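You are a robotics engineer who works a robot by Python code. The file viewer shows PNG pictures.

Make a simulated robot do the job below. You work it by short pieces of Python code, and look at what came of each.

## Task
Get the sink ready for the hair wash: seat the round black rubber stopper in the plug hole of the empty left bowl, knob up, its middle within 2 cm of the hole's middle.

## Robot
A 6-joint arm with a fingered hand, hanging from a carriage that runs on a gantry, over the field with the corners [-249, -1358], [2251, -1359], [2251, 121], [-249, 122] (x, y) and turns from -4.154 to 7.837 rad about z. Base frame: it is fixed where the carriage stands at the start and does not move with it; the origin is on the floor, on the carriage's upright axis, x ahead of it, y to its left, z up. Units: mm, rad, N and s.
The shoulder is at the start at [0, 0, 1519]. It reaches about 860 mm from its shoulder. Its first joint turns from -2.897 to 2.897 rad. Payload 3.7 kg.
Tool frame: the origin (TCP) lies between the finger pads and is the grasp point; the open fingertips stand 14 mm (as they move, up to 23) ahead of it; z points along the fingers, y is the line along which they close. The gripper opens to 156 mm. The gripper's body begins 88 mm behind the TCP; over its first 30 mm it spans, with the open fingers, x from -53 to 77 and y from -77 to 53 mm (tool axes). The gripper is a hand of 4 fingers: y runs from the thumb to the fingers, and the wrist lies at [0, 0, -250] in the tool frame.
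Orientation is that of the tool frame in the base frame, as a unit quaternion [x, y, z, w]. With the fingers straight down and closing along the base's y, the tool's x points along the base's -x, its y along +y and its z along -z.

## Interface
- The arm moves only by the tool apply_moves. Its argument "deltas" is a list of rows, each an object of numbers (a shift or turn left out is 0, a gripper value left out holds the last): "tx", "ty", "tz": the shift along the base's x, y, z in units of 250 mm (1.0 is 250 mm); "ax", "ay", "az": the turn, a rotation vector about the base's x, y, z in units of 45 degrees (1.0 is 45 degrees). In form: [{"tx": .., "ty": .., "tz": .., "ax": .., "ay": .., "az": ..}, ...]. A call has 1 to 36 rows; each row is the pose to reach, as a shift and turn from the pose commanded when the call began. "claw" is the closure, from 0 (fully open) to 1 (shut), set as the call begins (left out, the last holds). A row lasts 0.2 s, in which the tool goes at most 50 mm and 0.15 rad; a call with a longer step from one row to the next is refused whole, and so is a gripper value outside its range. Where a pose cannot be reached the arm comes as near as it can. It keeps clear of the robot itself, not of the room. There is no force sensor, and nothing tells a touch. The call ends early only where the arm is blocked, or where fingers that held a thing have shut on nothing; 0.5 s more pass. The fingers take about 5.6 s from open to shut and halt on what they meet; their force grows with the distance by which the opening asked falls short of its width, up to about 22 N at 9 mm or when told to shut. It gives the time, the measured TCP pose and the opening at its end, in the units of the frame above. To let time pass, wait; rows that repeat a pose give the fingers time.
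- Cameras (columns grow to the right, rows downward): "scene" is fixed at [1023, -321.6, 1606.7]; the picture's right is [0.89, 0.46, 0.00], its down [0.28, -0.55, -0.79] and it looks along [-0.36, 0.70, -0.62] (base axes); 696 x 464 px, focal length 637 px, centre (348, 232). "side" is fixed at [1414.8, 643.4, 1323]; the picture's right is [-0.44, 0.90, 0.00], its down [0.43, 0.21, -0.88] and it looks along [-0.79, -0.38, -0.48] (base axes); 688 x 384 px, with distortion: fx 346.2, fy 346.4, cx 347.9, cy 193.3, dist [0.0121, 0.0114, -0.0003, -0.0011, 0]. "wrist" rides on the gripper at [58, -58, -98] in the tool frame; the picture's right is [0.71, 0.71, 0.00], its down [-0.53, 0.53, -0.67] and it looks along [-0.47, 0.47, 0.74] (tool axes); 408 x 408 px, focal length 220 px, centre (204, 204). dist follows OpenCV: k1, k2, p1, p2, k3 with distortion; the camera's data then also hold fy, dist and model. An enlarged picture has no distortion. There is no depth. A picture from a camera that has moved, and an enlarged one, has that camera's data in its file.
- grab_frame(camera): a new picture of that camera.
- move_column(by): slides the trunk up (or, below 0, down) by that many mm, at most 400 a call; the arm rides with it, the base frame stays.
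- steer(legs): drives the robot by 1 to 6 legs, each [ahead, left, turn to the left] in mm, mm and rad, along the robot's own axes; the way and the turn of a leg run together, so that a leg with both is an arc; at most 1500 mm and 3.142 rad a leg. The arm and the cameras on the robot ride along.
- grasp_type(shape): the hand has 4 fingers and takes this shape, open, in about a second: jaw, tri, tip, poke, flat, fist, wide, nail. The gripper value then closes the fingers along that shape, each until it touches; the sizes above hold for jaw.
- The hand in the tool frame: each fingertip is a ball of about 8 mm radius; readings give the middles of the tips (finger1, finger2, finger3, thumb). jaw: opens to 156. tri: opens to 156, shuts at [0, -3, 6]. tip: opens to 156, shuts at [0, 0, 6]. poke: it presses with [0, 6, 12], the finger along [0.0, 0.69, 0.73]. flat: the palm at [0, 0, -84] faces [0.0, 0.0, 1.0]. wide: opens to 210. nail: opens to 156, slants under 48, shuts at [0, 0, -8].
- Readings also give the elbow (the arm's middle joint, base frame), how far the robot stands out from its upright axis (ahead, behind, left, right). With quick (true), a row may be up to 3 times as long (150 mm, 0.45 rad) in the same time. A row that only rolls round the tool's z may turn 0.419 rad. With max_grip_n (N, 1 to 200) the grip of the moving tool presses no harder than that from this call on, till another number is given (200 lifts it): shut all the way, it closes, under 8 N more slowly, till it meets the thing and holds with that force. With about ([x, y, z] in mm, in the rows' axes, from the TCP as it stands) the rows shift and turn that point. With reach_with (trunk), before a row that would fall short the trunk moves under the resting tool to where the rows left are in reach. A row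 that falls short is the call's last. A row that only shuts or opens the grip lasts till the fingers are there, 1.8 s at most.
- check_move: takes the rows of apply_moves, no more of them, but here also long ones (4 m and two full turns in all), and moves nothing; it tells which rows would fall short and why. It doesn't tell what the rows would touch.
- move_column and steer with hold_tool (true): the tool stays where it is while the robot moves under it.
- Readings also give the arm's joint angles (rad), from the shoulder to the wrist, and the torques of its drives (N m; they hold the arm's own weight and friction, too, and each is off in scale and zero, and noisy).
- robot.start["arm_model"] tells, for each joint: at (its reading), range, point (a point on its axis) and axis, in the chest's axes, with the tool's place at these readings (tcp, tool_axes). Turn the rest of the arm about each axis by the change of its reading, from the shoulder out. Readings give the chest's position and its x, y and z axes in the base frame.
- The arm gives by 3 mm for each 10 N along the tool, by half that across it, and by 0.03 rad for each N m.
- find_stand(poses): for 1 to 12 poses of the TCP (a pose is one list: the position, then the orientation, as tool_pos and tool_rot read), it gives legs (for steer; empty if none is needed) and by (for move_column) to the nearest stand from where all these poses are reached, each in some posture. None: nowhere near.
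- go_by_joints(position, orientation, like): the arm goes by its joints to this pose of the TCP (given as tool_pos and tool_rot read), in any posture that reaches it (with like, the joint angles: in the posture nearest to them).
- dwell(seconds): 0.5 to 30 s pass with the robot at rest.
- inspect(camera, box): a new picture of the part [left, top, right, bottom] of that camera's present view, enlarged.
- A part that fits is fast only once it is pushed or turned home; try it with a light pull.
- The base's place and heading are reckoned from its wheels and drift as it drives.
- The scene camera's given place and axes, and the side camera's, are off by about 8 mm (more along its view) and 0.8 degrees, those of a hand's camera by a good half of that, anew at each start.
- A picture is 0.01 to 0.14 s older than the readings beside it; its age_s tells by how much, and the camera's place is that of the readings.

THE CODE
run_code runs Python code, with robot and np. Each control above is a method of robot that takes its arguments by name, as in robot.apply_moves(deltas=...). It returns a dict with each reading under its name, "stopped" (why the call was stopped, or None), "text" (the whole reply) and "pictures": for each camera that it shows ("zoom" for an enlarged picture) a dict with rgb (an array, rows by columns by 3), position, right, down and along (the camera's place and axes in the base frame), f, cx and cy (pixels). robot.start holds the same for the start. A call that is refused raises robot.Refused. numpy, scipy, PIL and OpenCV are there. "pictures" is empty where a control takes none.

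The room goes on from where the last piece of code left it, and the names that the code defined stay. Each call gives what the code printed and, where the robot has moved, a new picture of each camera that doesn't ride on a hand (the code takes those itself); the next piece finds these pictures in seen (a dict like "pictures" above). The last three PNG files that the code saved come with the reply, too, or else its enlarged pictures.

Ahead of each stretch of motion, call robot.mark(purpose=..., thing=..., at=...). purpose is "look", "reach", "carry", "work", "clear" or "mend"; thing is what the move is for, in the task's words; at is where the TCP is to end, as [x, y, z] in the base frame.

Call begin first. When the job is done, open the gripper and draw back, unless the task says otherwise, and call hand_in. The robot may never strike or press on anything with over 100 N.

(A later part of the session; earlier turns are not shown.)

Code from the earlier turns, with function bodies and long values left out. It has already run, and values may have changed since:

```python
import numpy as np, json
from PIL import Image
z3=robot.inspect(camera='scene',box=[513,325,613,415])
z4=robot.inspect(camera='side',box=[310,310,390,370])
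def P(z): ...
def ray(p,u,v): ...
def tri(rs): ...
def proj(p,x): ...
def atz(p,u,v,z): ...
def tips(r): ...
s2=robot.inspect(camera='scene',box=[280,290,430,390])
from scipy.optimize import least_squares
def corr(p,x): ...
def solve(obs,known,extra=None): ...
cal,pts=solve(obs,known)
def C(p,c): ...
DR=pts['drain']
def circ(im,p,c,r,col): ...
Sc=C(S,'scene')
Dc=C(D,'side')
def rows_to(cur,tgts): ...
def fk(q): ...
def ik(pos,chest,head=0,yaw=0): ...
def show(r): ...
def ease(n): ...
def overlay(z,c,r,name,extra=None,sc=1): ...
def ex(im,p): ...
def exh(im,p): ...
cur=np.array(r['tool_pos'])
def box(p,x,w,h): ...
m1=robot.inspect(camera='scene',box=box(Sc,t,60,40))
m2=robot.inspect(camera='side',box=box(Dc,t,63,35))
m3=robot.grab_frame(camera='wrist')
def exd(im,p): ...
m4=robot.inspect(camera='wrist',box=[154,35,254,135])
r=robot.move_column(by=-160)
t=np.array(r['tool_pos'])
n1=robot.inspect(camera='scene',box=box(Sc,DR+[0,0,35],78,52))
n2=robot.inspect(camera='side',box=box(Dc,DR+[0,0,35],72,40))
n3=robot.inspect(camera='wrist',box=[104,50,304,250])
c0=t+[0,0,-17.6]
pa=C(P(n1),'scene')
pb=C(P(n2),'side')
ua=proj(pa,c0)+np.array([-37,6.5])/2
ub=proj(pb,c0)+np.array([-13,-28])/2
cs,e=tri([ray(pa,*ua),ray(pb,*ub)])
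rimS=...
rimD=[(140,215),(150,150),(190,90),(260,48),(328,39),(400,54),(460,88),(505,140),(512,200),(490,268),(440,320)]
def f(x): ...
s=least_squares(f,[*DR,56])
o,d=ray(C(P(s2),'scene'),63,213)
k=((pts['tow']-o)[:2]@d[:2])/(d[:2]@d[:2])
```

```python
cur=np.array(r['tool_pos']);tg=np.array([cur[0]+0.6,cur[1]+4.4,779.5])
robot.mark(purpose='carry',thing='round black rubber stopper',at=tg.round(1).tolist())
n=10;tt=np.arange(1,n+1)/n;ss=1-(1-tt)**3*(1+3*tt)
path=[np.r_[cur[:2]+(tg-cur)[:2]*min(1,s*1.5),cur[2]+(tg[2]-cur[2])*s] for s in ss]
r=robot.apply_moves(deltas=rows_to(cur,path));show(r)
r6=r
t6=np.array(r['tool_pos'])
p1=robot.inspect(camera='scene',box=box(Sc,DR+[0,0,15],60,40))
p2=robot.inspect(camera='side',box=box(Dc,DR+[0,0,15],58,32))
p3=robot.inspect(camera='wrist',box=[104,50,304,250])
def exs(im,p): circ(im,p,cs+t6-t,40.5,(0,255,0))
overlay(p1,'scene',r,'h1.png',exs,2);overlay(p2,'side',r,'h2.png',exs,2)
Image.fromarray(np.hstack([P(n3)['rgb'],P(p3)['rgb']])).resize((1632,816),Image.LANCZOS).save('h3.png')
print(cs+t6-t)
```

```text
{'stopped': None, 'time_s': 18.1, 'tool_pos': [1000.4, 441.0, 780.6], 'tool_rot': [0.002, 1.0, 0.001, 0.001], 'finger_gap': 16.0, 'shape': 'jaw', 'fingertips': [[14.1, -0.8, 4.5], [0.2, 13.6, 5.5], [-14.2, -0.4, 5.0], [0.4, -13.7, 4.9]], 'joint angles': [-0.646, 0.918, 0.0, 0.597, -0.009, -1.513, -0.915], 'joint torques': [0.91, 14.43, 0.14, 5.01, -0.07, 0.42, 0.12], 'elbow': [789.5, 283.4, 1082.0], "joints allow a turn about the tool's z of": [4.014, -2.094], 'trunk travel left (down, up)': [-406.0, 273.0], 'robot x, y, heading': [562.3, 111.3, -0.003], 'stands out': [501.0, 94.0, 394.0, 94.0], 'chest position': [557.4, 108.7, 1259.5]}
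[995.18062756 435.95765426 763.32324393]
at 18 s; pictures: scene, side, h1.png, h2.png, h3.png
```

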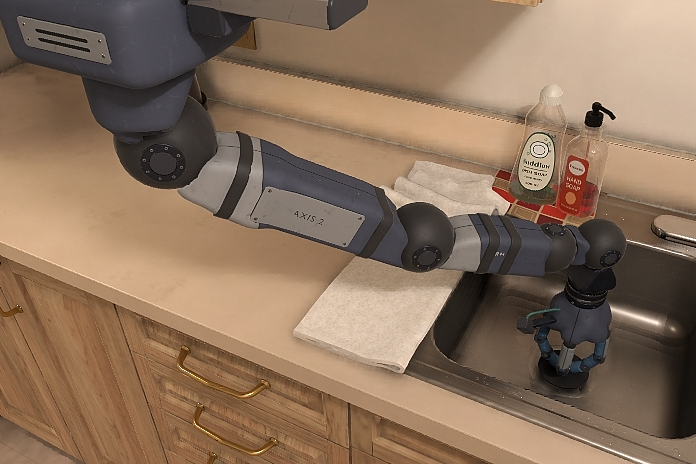

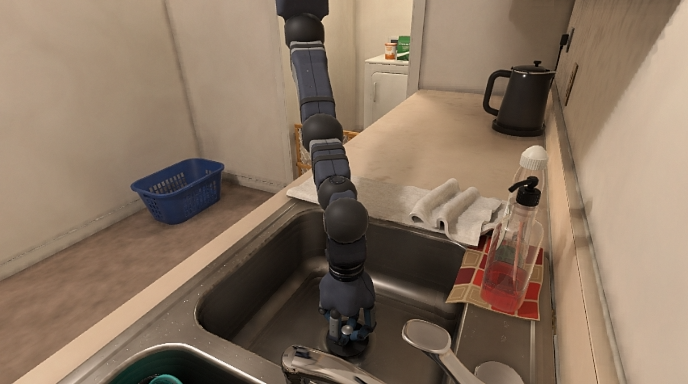

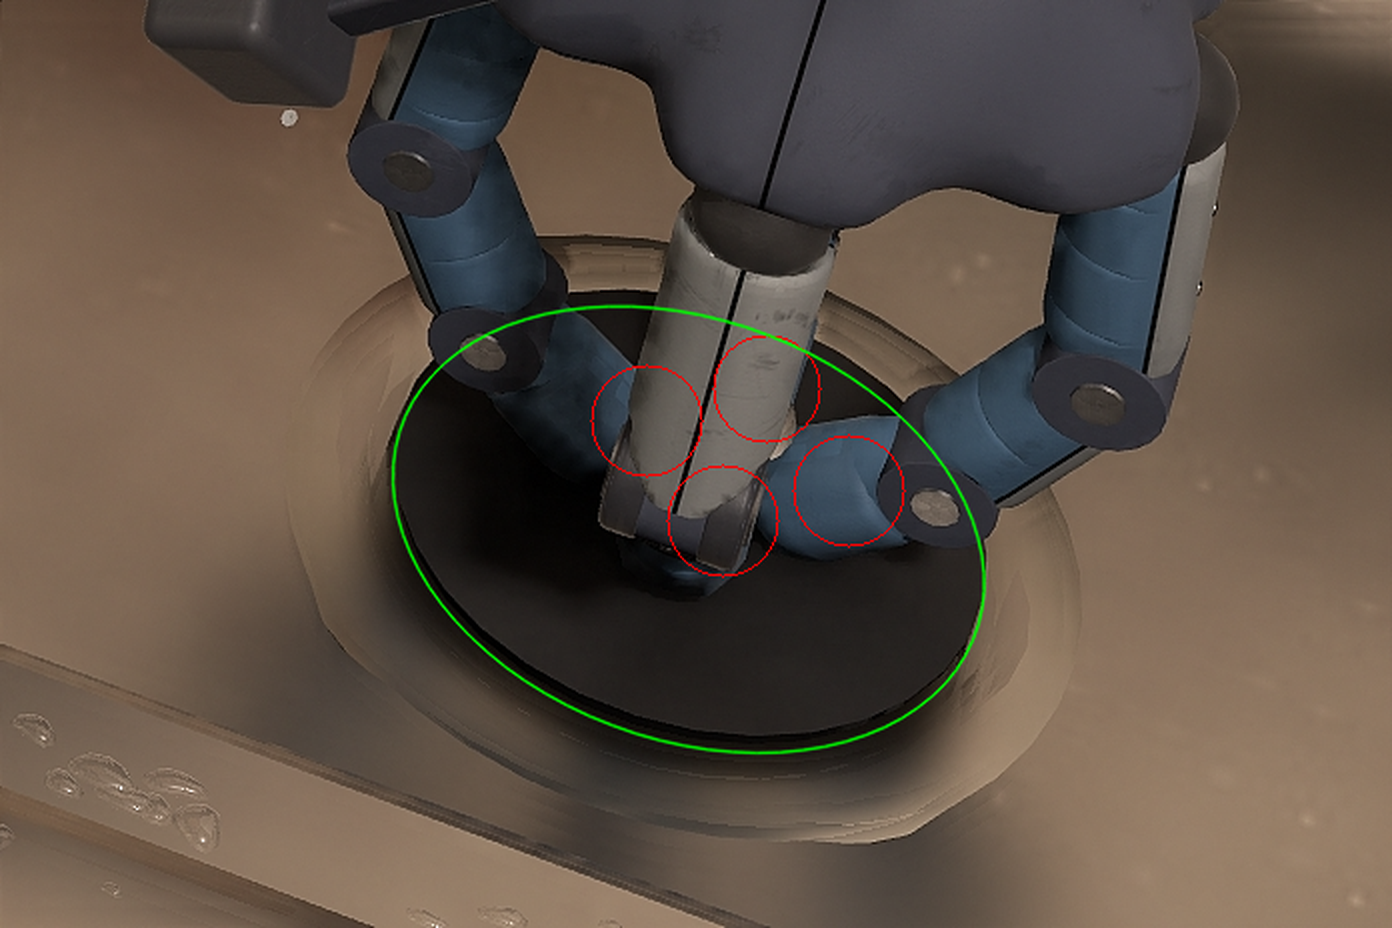

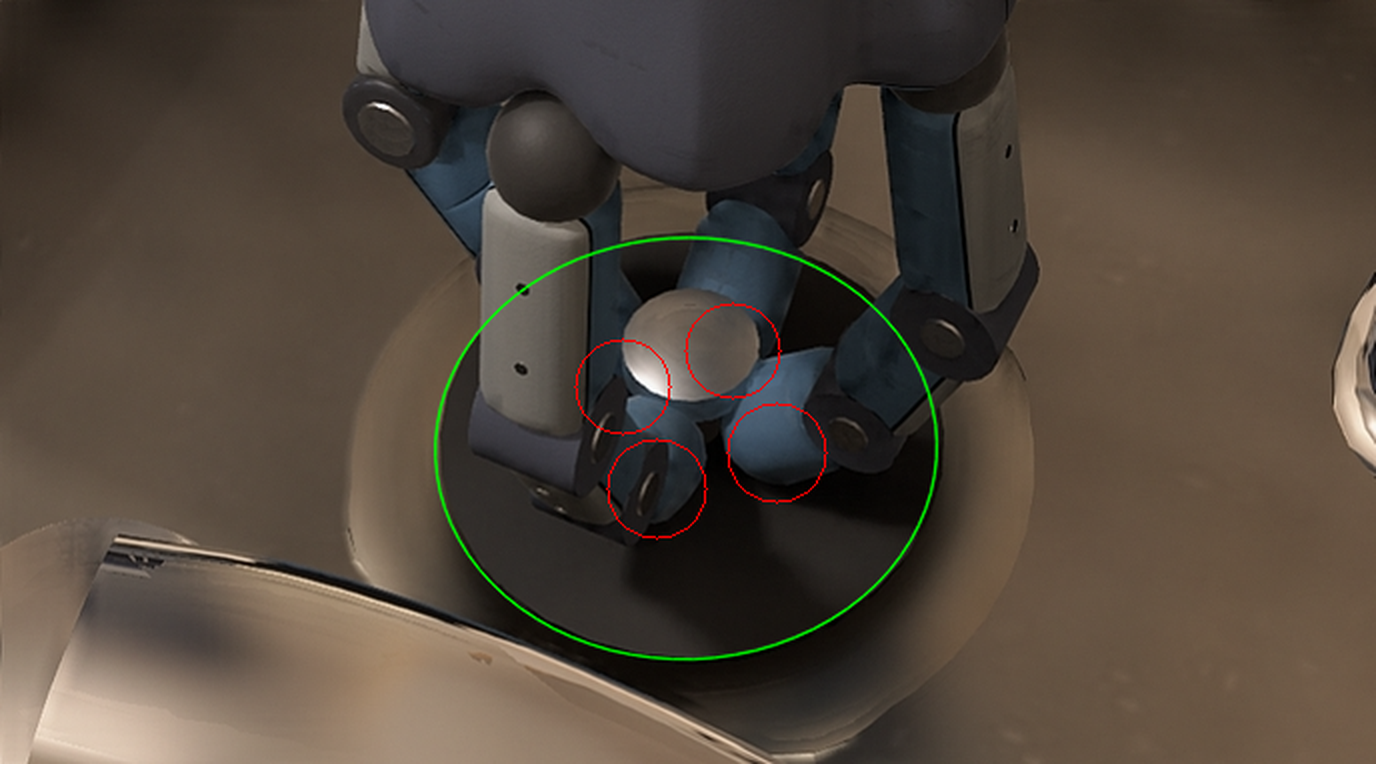

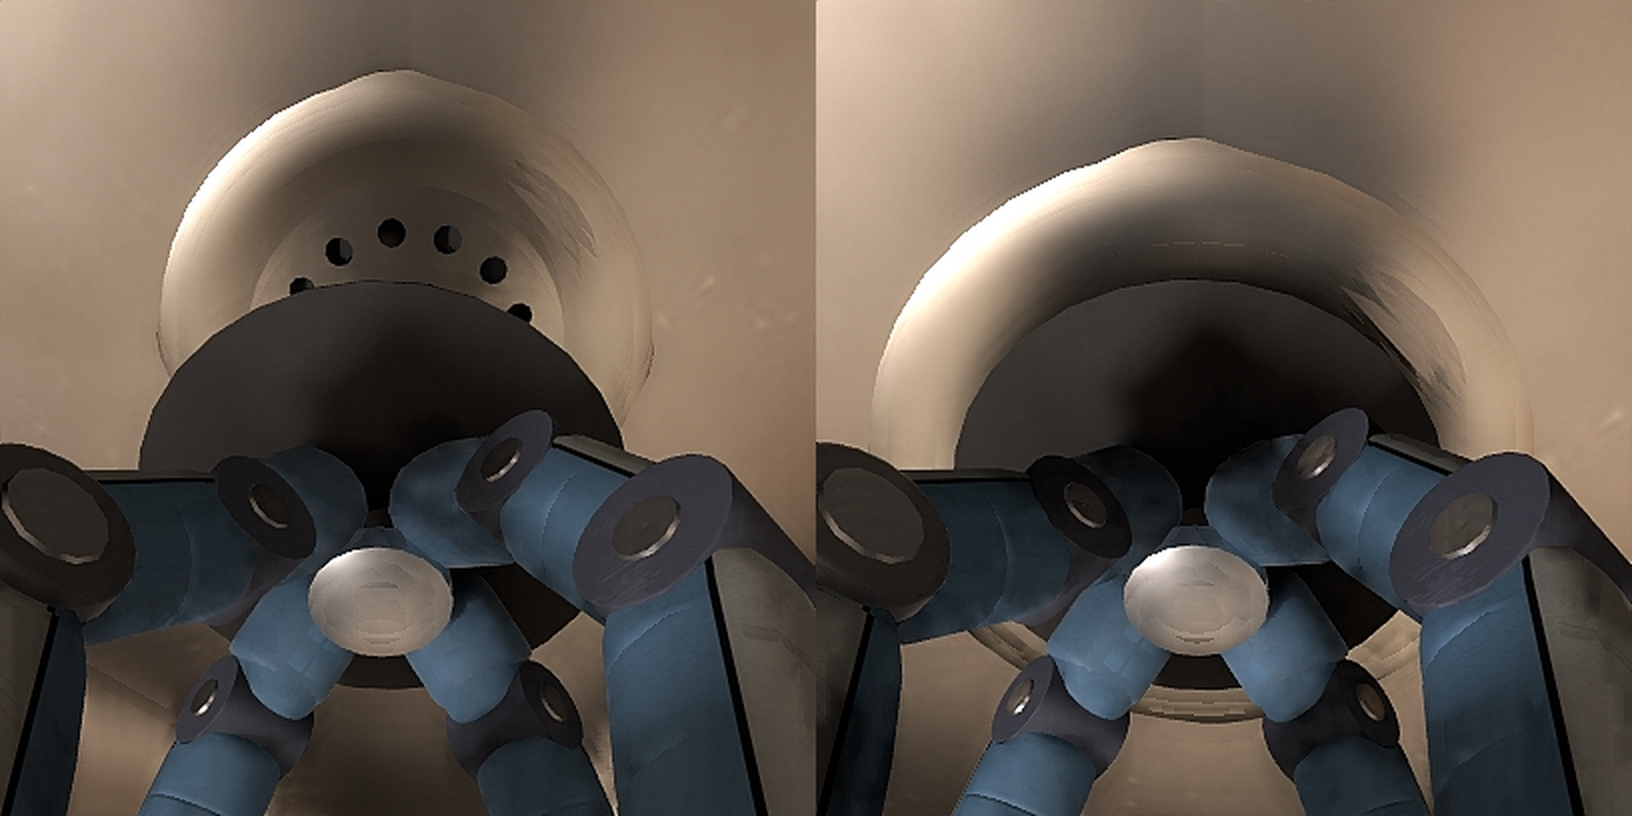

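```python
cur=np.array(r['tool_pos'])
robot.mark(purpose='clear',thing='round black rubber stopper',at=[float(cur[0]),float(cur[1]),1030.0])
r=robot.apply_moves(deltas=[{}],claw=0.7);show(r)
assert r['finger_gap']>38
r=robot.apply_moves(deltas=rows_to(cur,[cur+np.array([0,0,75.])*s for s in ease(8)]),claw=0.0);show(r)
assert not r['stopped']
e1=robot.inspect(camera='scene',box=[513,325,613,415])
e2=robot.inspect(camera='side',box=[310,310,390,370])
e3=robot.inspect(camera='wrist',box=[104,50,304,250])
```

```text
{'stopped': None, 'time_s': 19.8, 'tool_pos': [1001.3, 441.6, 779.3], 'tool_rot': [0.002, 1.0, 0.001, 0.001], 'finger_gap': 54.8, 'shape': 'jaw', 'fingertips': [[32.8, -0.1, 5.2], [-0.2, 32.1, 5.5], [-31.9, 0.0, 5.0], [-0.1, -32.1, 5.4]], 'joint angles': [-0.648, 0.922, 0.0, 0.583, 0.0, -1.504, -0.922], 'joint torques': [0.49, 16.79, 0.0, 5.83, -0.03, 0.03, 0.07], 'elbow': [792.0, 282.2, 1082.8], "joints allow a turn about the tool's z of": [4.014, -2.094], 'trunk travel left (down, up)': [-406.0, 273.0], 'robot x, y, heading': [562.3, 111.3, -0.003], 'stands out': [515.0, 94.0, 408.0, 94.0], 'chest position': [557.5, 108.8, 1259.4]}
{'stopped': None, 'time_s': 21.8, 'tool_pos': [1001.2, 441.3, 854.3], 'tool_rot': [0.002, 1.0, 0.0, 0.0], 'finger_gap': 155.3, 'shape': 'jaw', 'fingertips': [[86.2, -0.3, 6.8], [-0.2, 85.2, 6.0], [-85.3, 0.0, 5.8], [0.1, -85.7, 5.6]], 'joint angles': [-0.649, 0.901, 0.0, 0.904, 0.0, -1.805, -0.922], 'joint torques': [1.22, 17.91, 0.28, 6.0, 0.02, 0.07, 0.16], 'elbow': [790.3, 280.3, 1076.9], "joints allow a turn about the tool's z of": [3.84, -2.094], 'trunk travel left (down, up)': [-406.0, 273.0], 'robot x, y, heading': [562.3, 111.3, -0.003], 'stands out': [537.0, 94.0, 430.0, 94.0], 'chest position': [557.4, 108.7, 1259.4]}
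at 22 s; pictures: scene, side, 059_zoom.png, 060_zoom.png, 061_zoom.png
```

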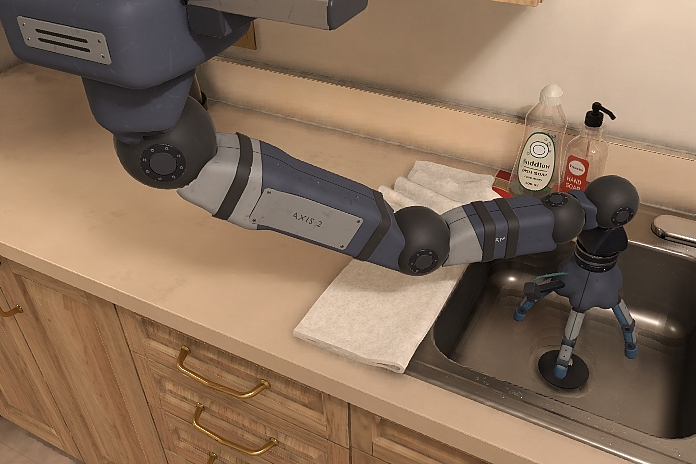

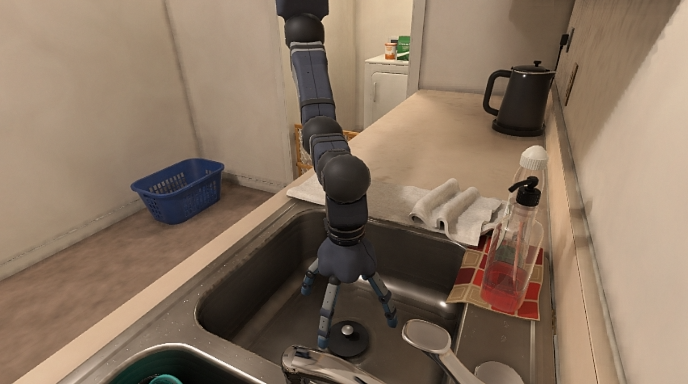

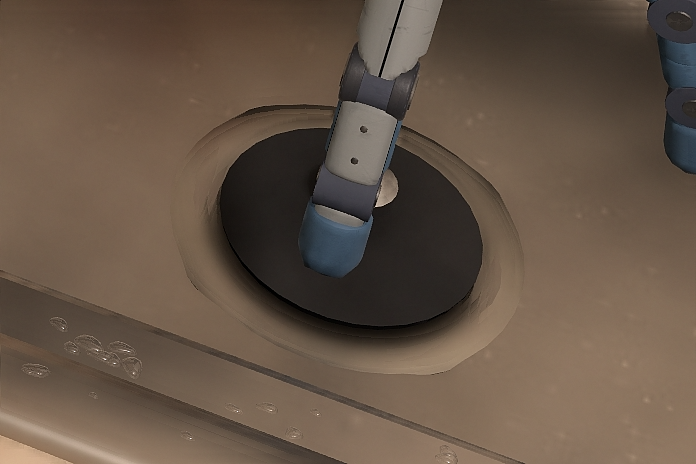

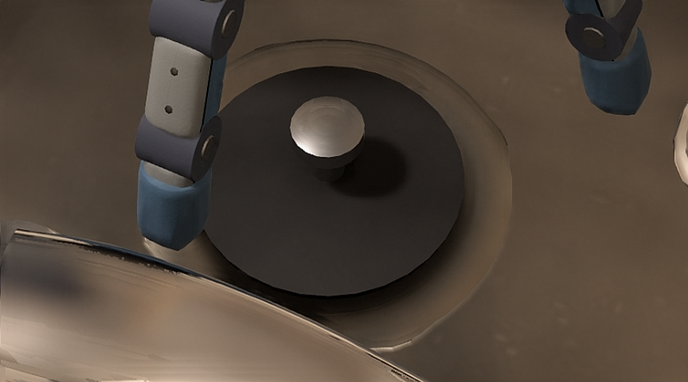

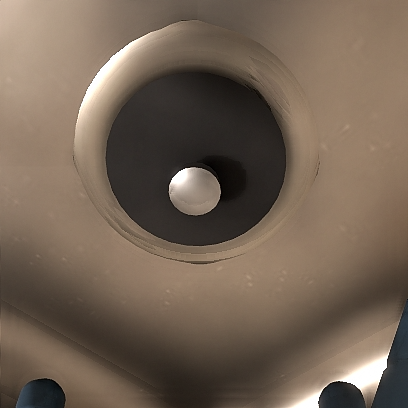

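```python
robot.mark(purpose='clear',thing='round black rubber stopper',at=[1001.0,441.0,1030.0])
r=robot.move_column(by=175);show(r)
f1=robot.inspect(camera='scene',box=[513,325,613,415])
f2=robot.inspect(camera='side',box=[310,310,390,370])
c,e=tri([ray(C(P(e1),'scene'),351,227),ray(C(P(e2),'side'),330,180)]);print('disc - drain',c-DR,e)
o,d=ray(C(P(e2),'side'),327.5,126);print('knob - drain',o+d*(c[2]+21.6-o[2])/d[2]-DR)
```

```text
{'stopped': None, 'time_s': 24.5, 'tool_pos': [1000.9, 440.4, 1027.9], 'tool_rot': [0.002, 1.0, 0.0, 0.0], 'finger_gap': 155.3, 'shape': 'jaw', 'fingertips': [[86.2, -0.3, 6.8], [-0.2, 85.2, 6.0], [-85.3, 0.0, 5.8], [0.1, -85.7, 5.6]], 'joint angles': [-0.649, 0.901, 0.0, 0.902, 0.0, -1.803, -0.922], 'joint torques': [0.73, 18.21, 0.05, 6.86, -0.02, -0.15, 0.07], 'elbow': [785.6, 283.4, 1250.6], 'trunk travel left (down, up)': [-581.0, 98.0], 'robot x, y, heading': [562.3, 111.3, -0.003], 'stands out': [537.0, 94.0, 430.0, 94.0], 'chest position': [557.5, 107.7, 1434.9]}
disc - drain [1.01250912 1.19796096 4.40820474] [np.float64(0.09364490844955345), np.float64(0.09364490844983213)]
knob - drain [ 0.11756368  0.08284614 26.00820474]
at 25 s; pictures: scene, side, 064_zoom.png, 065_zoom.png
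```

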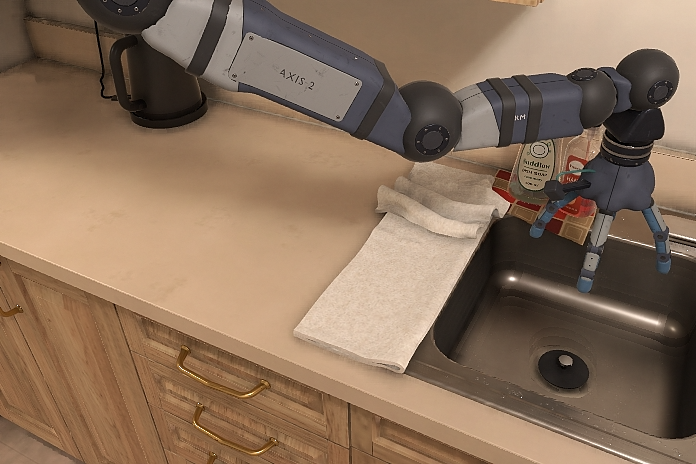

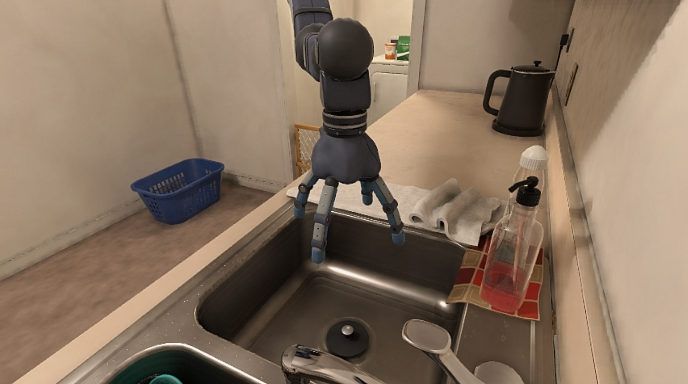

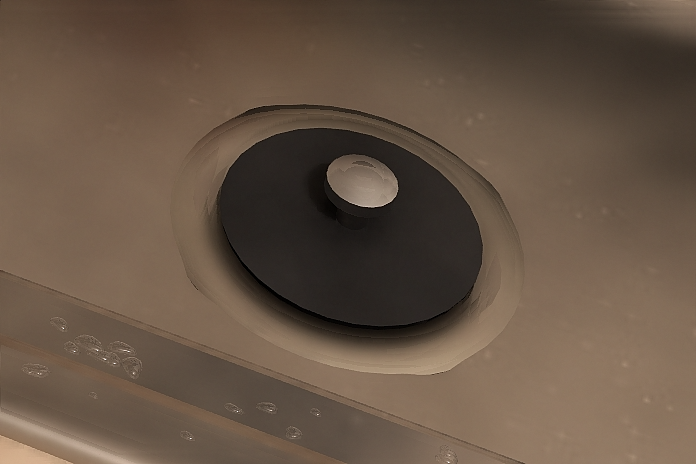

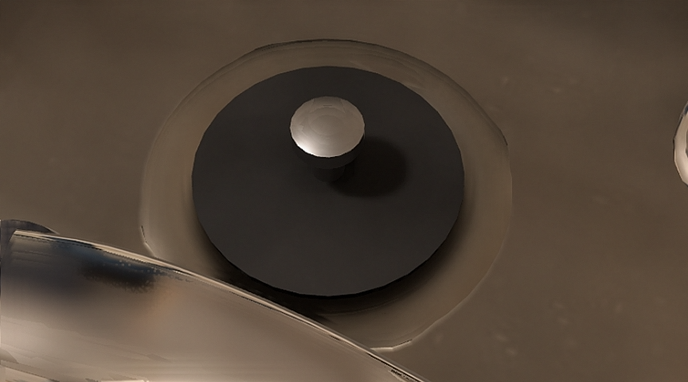

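Request:
hand_in()

```text
Handed in.
```

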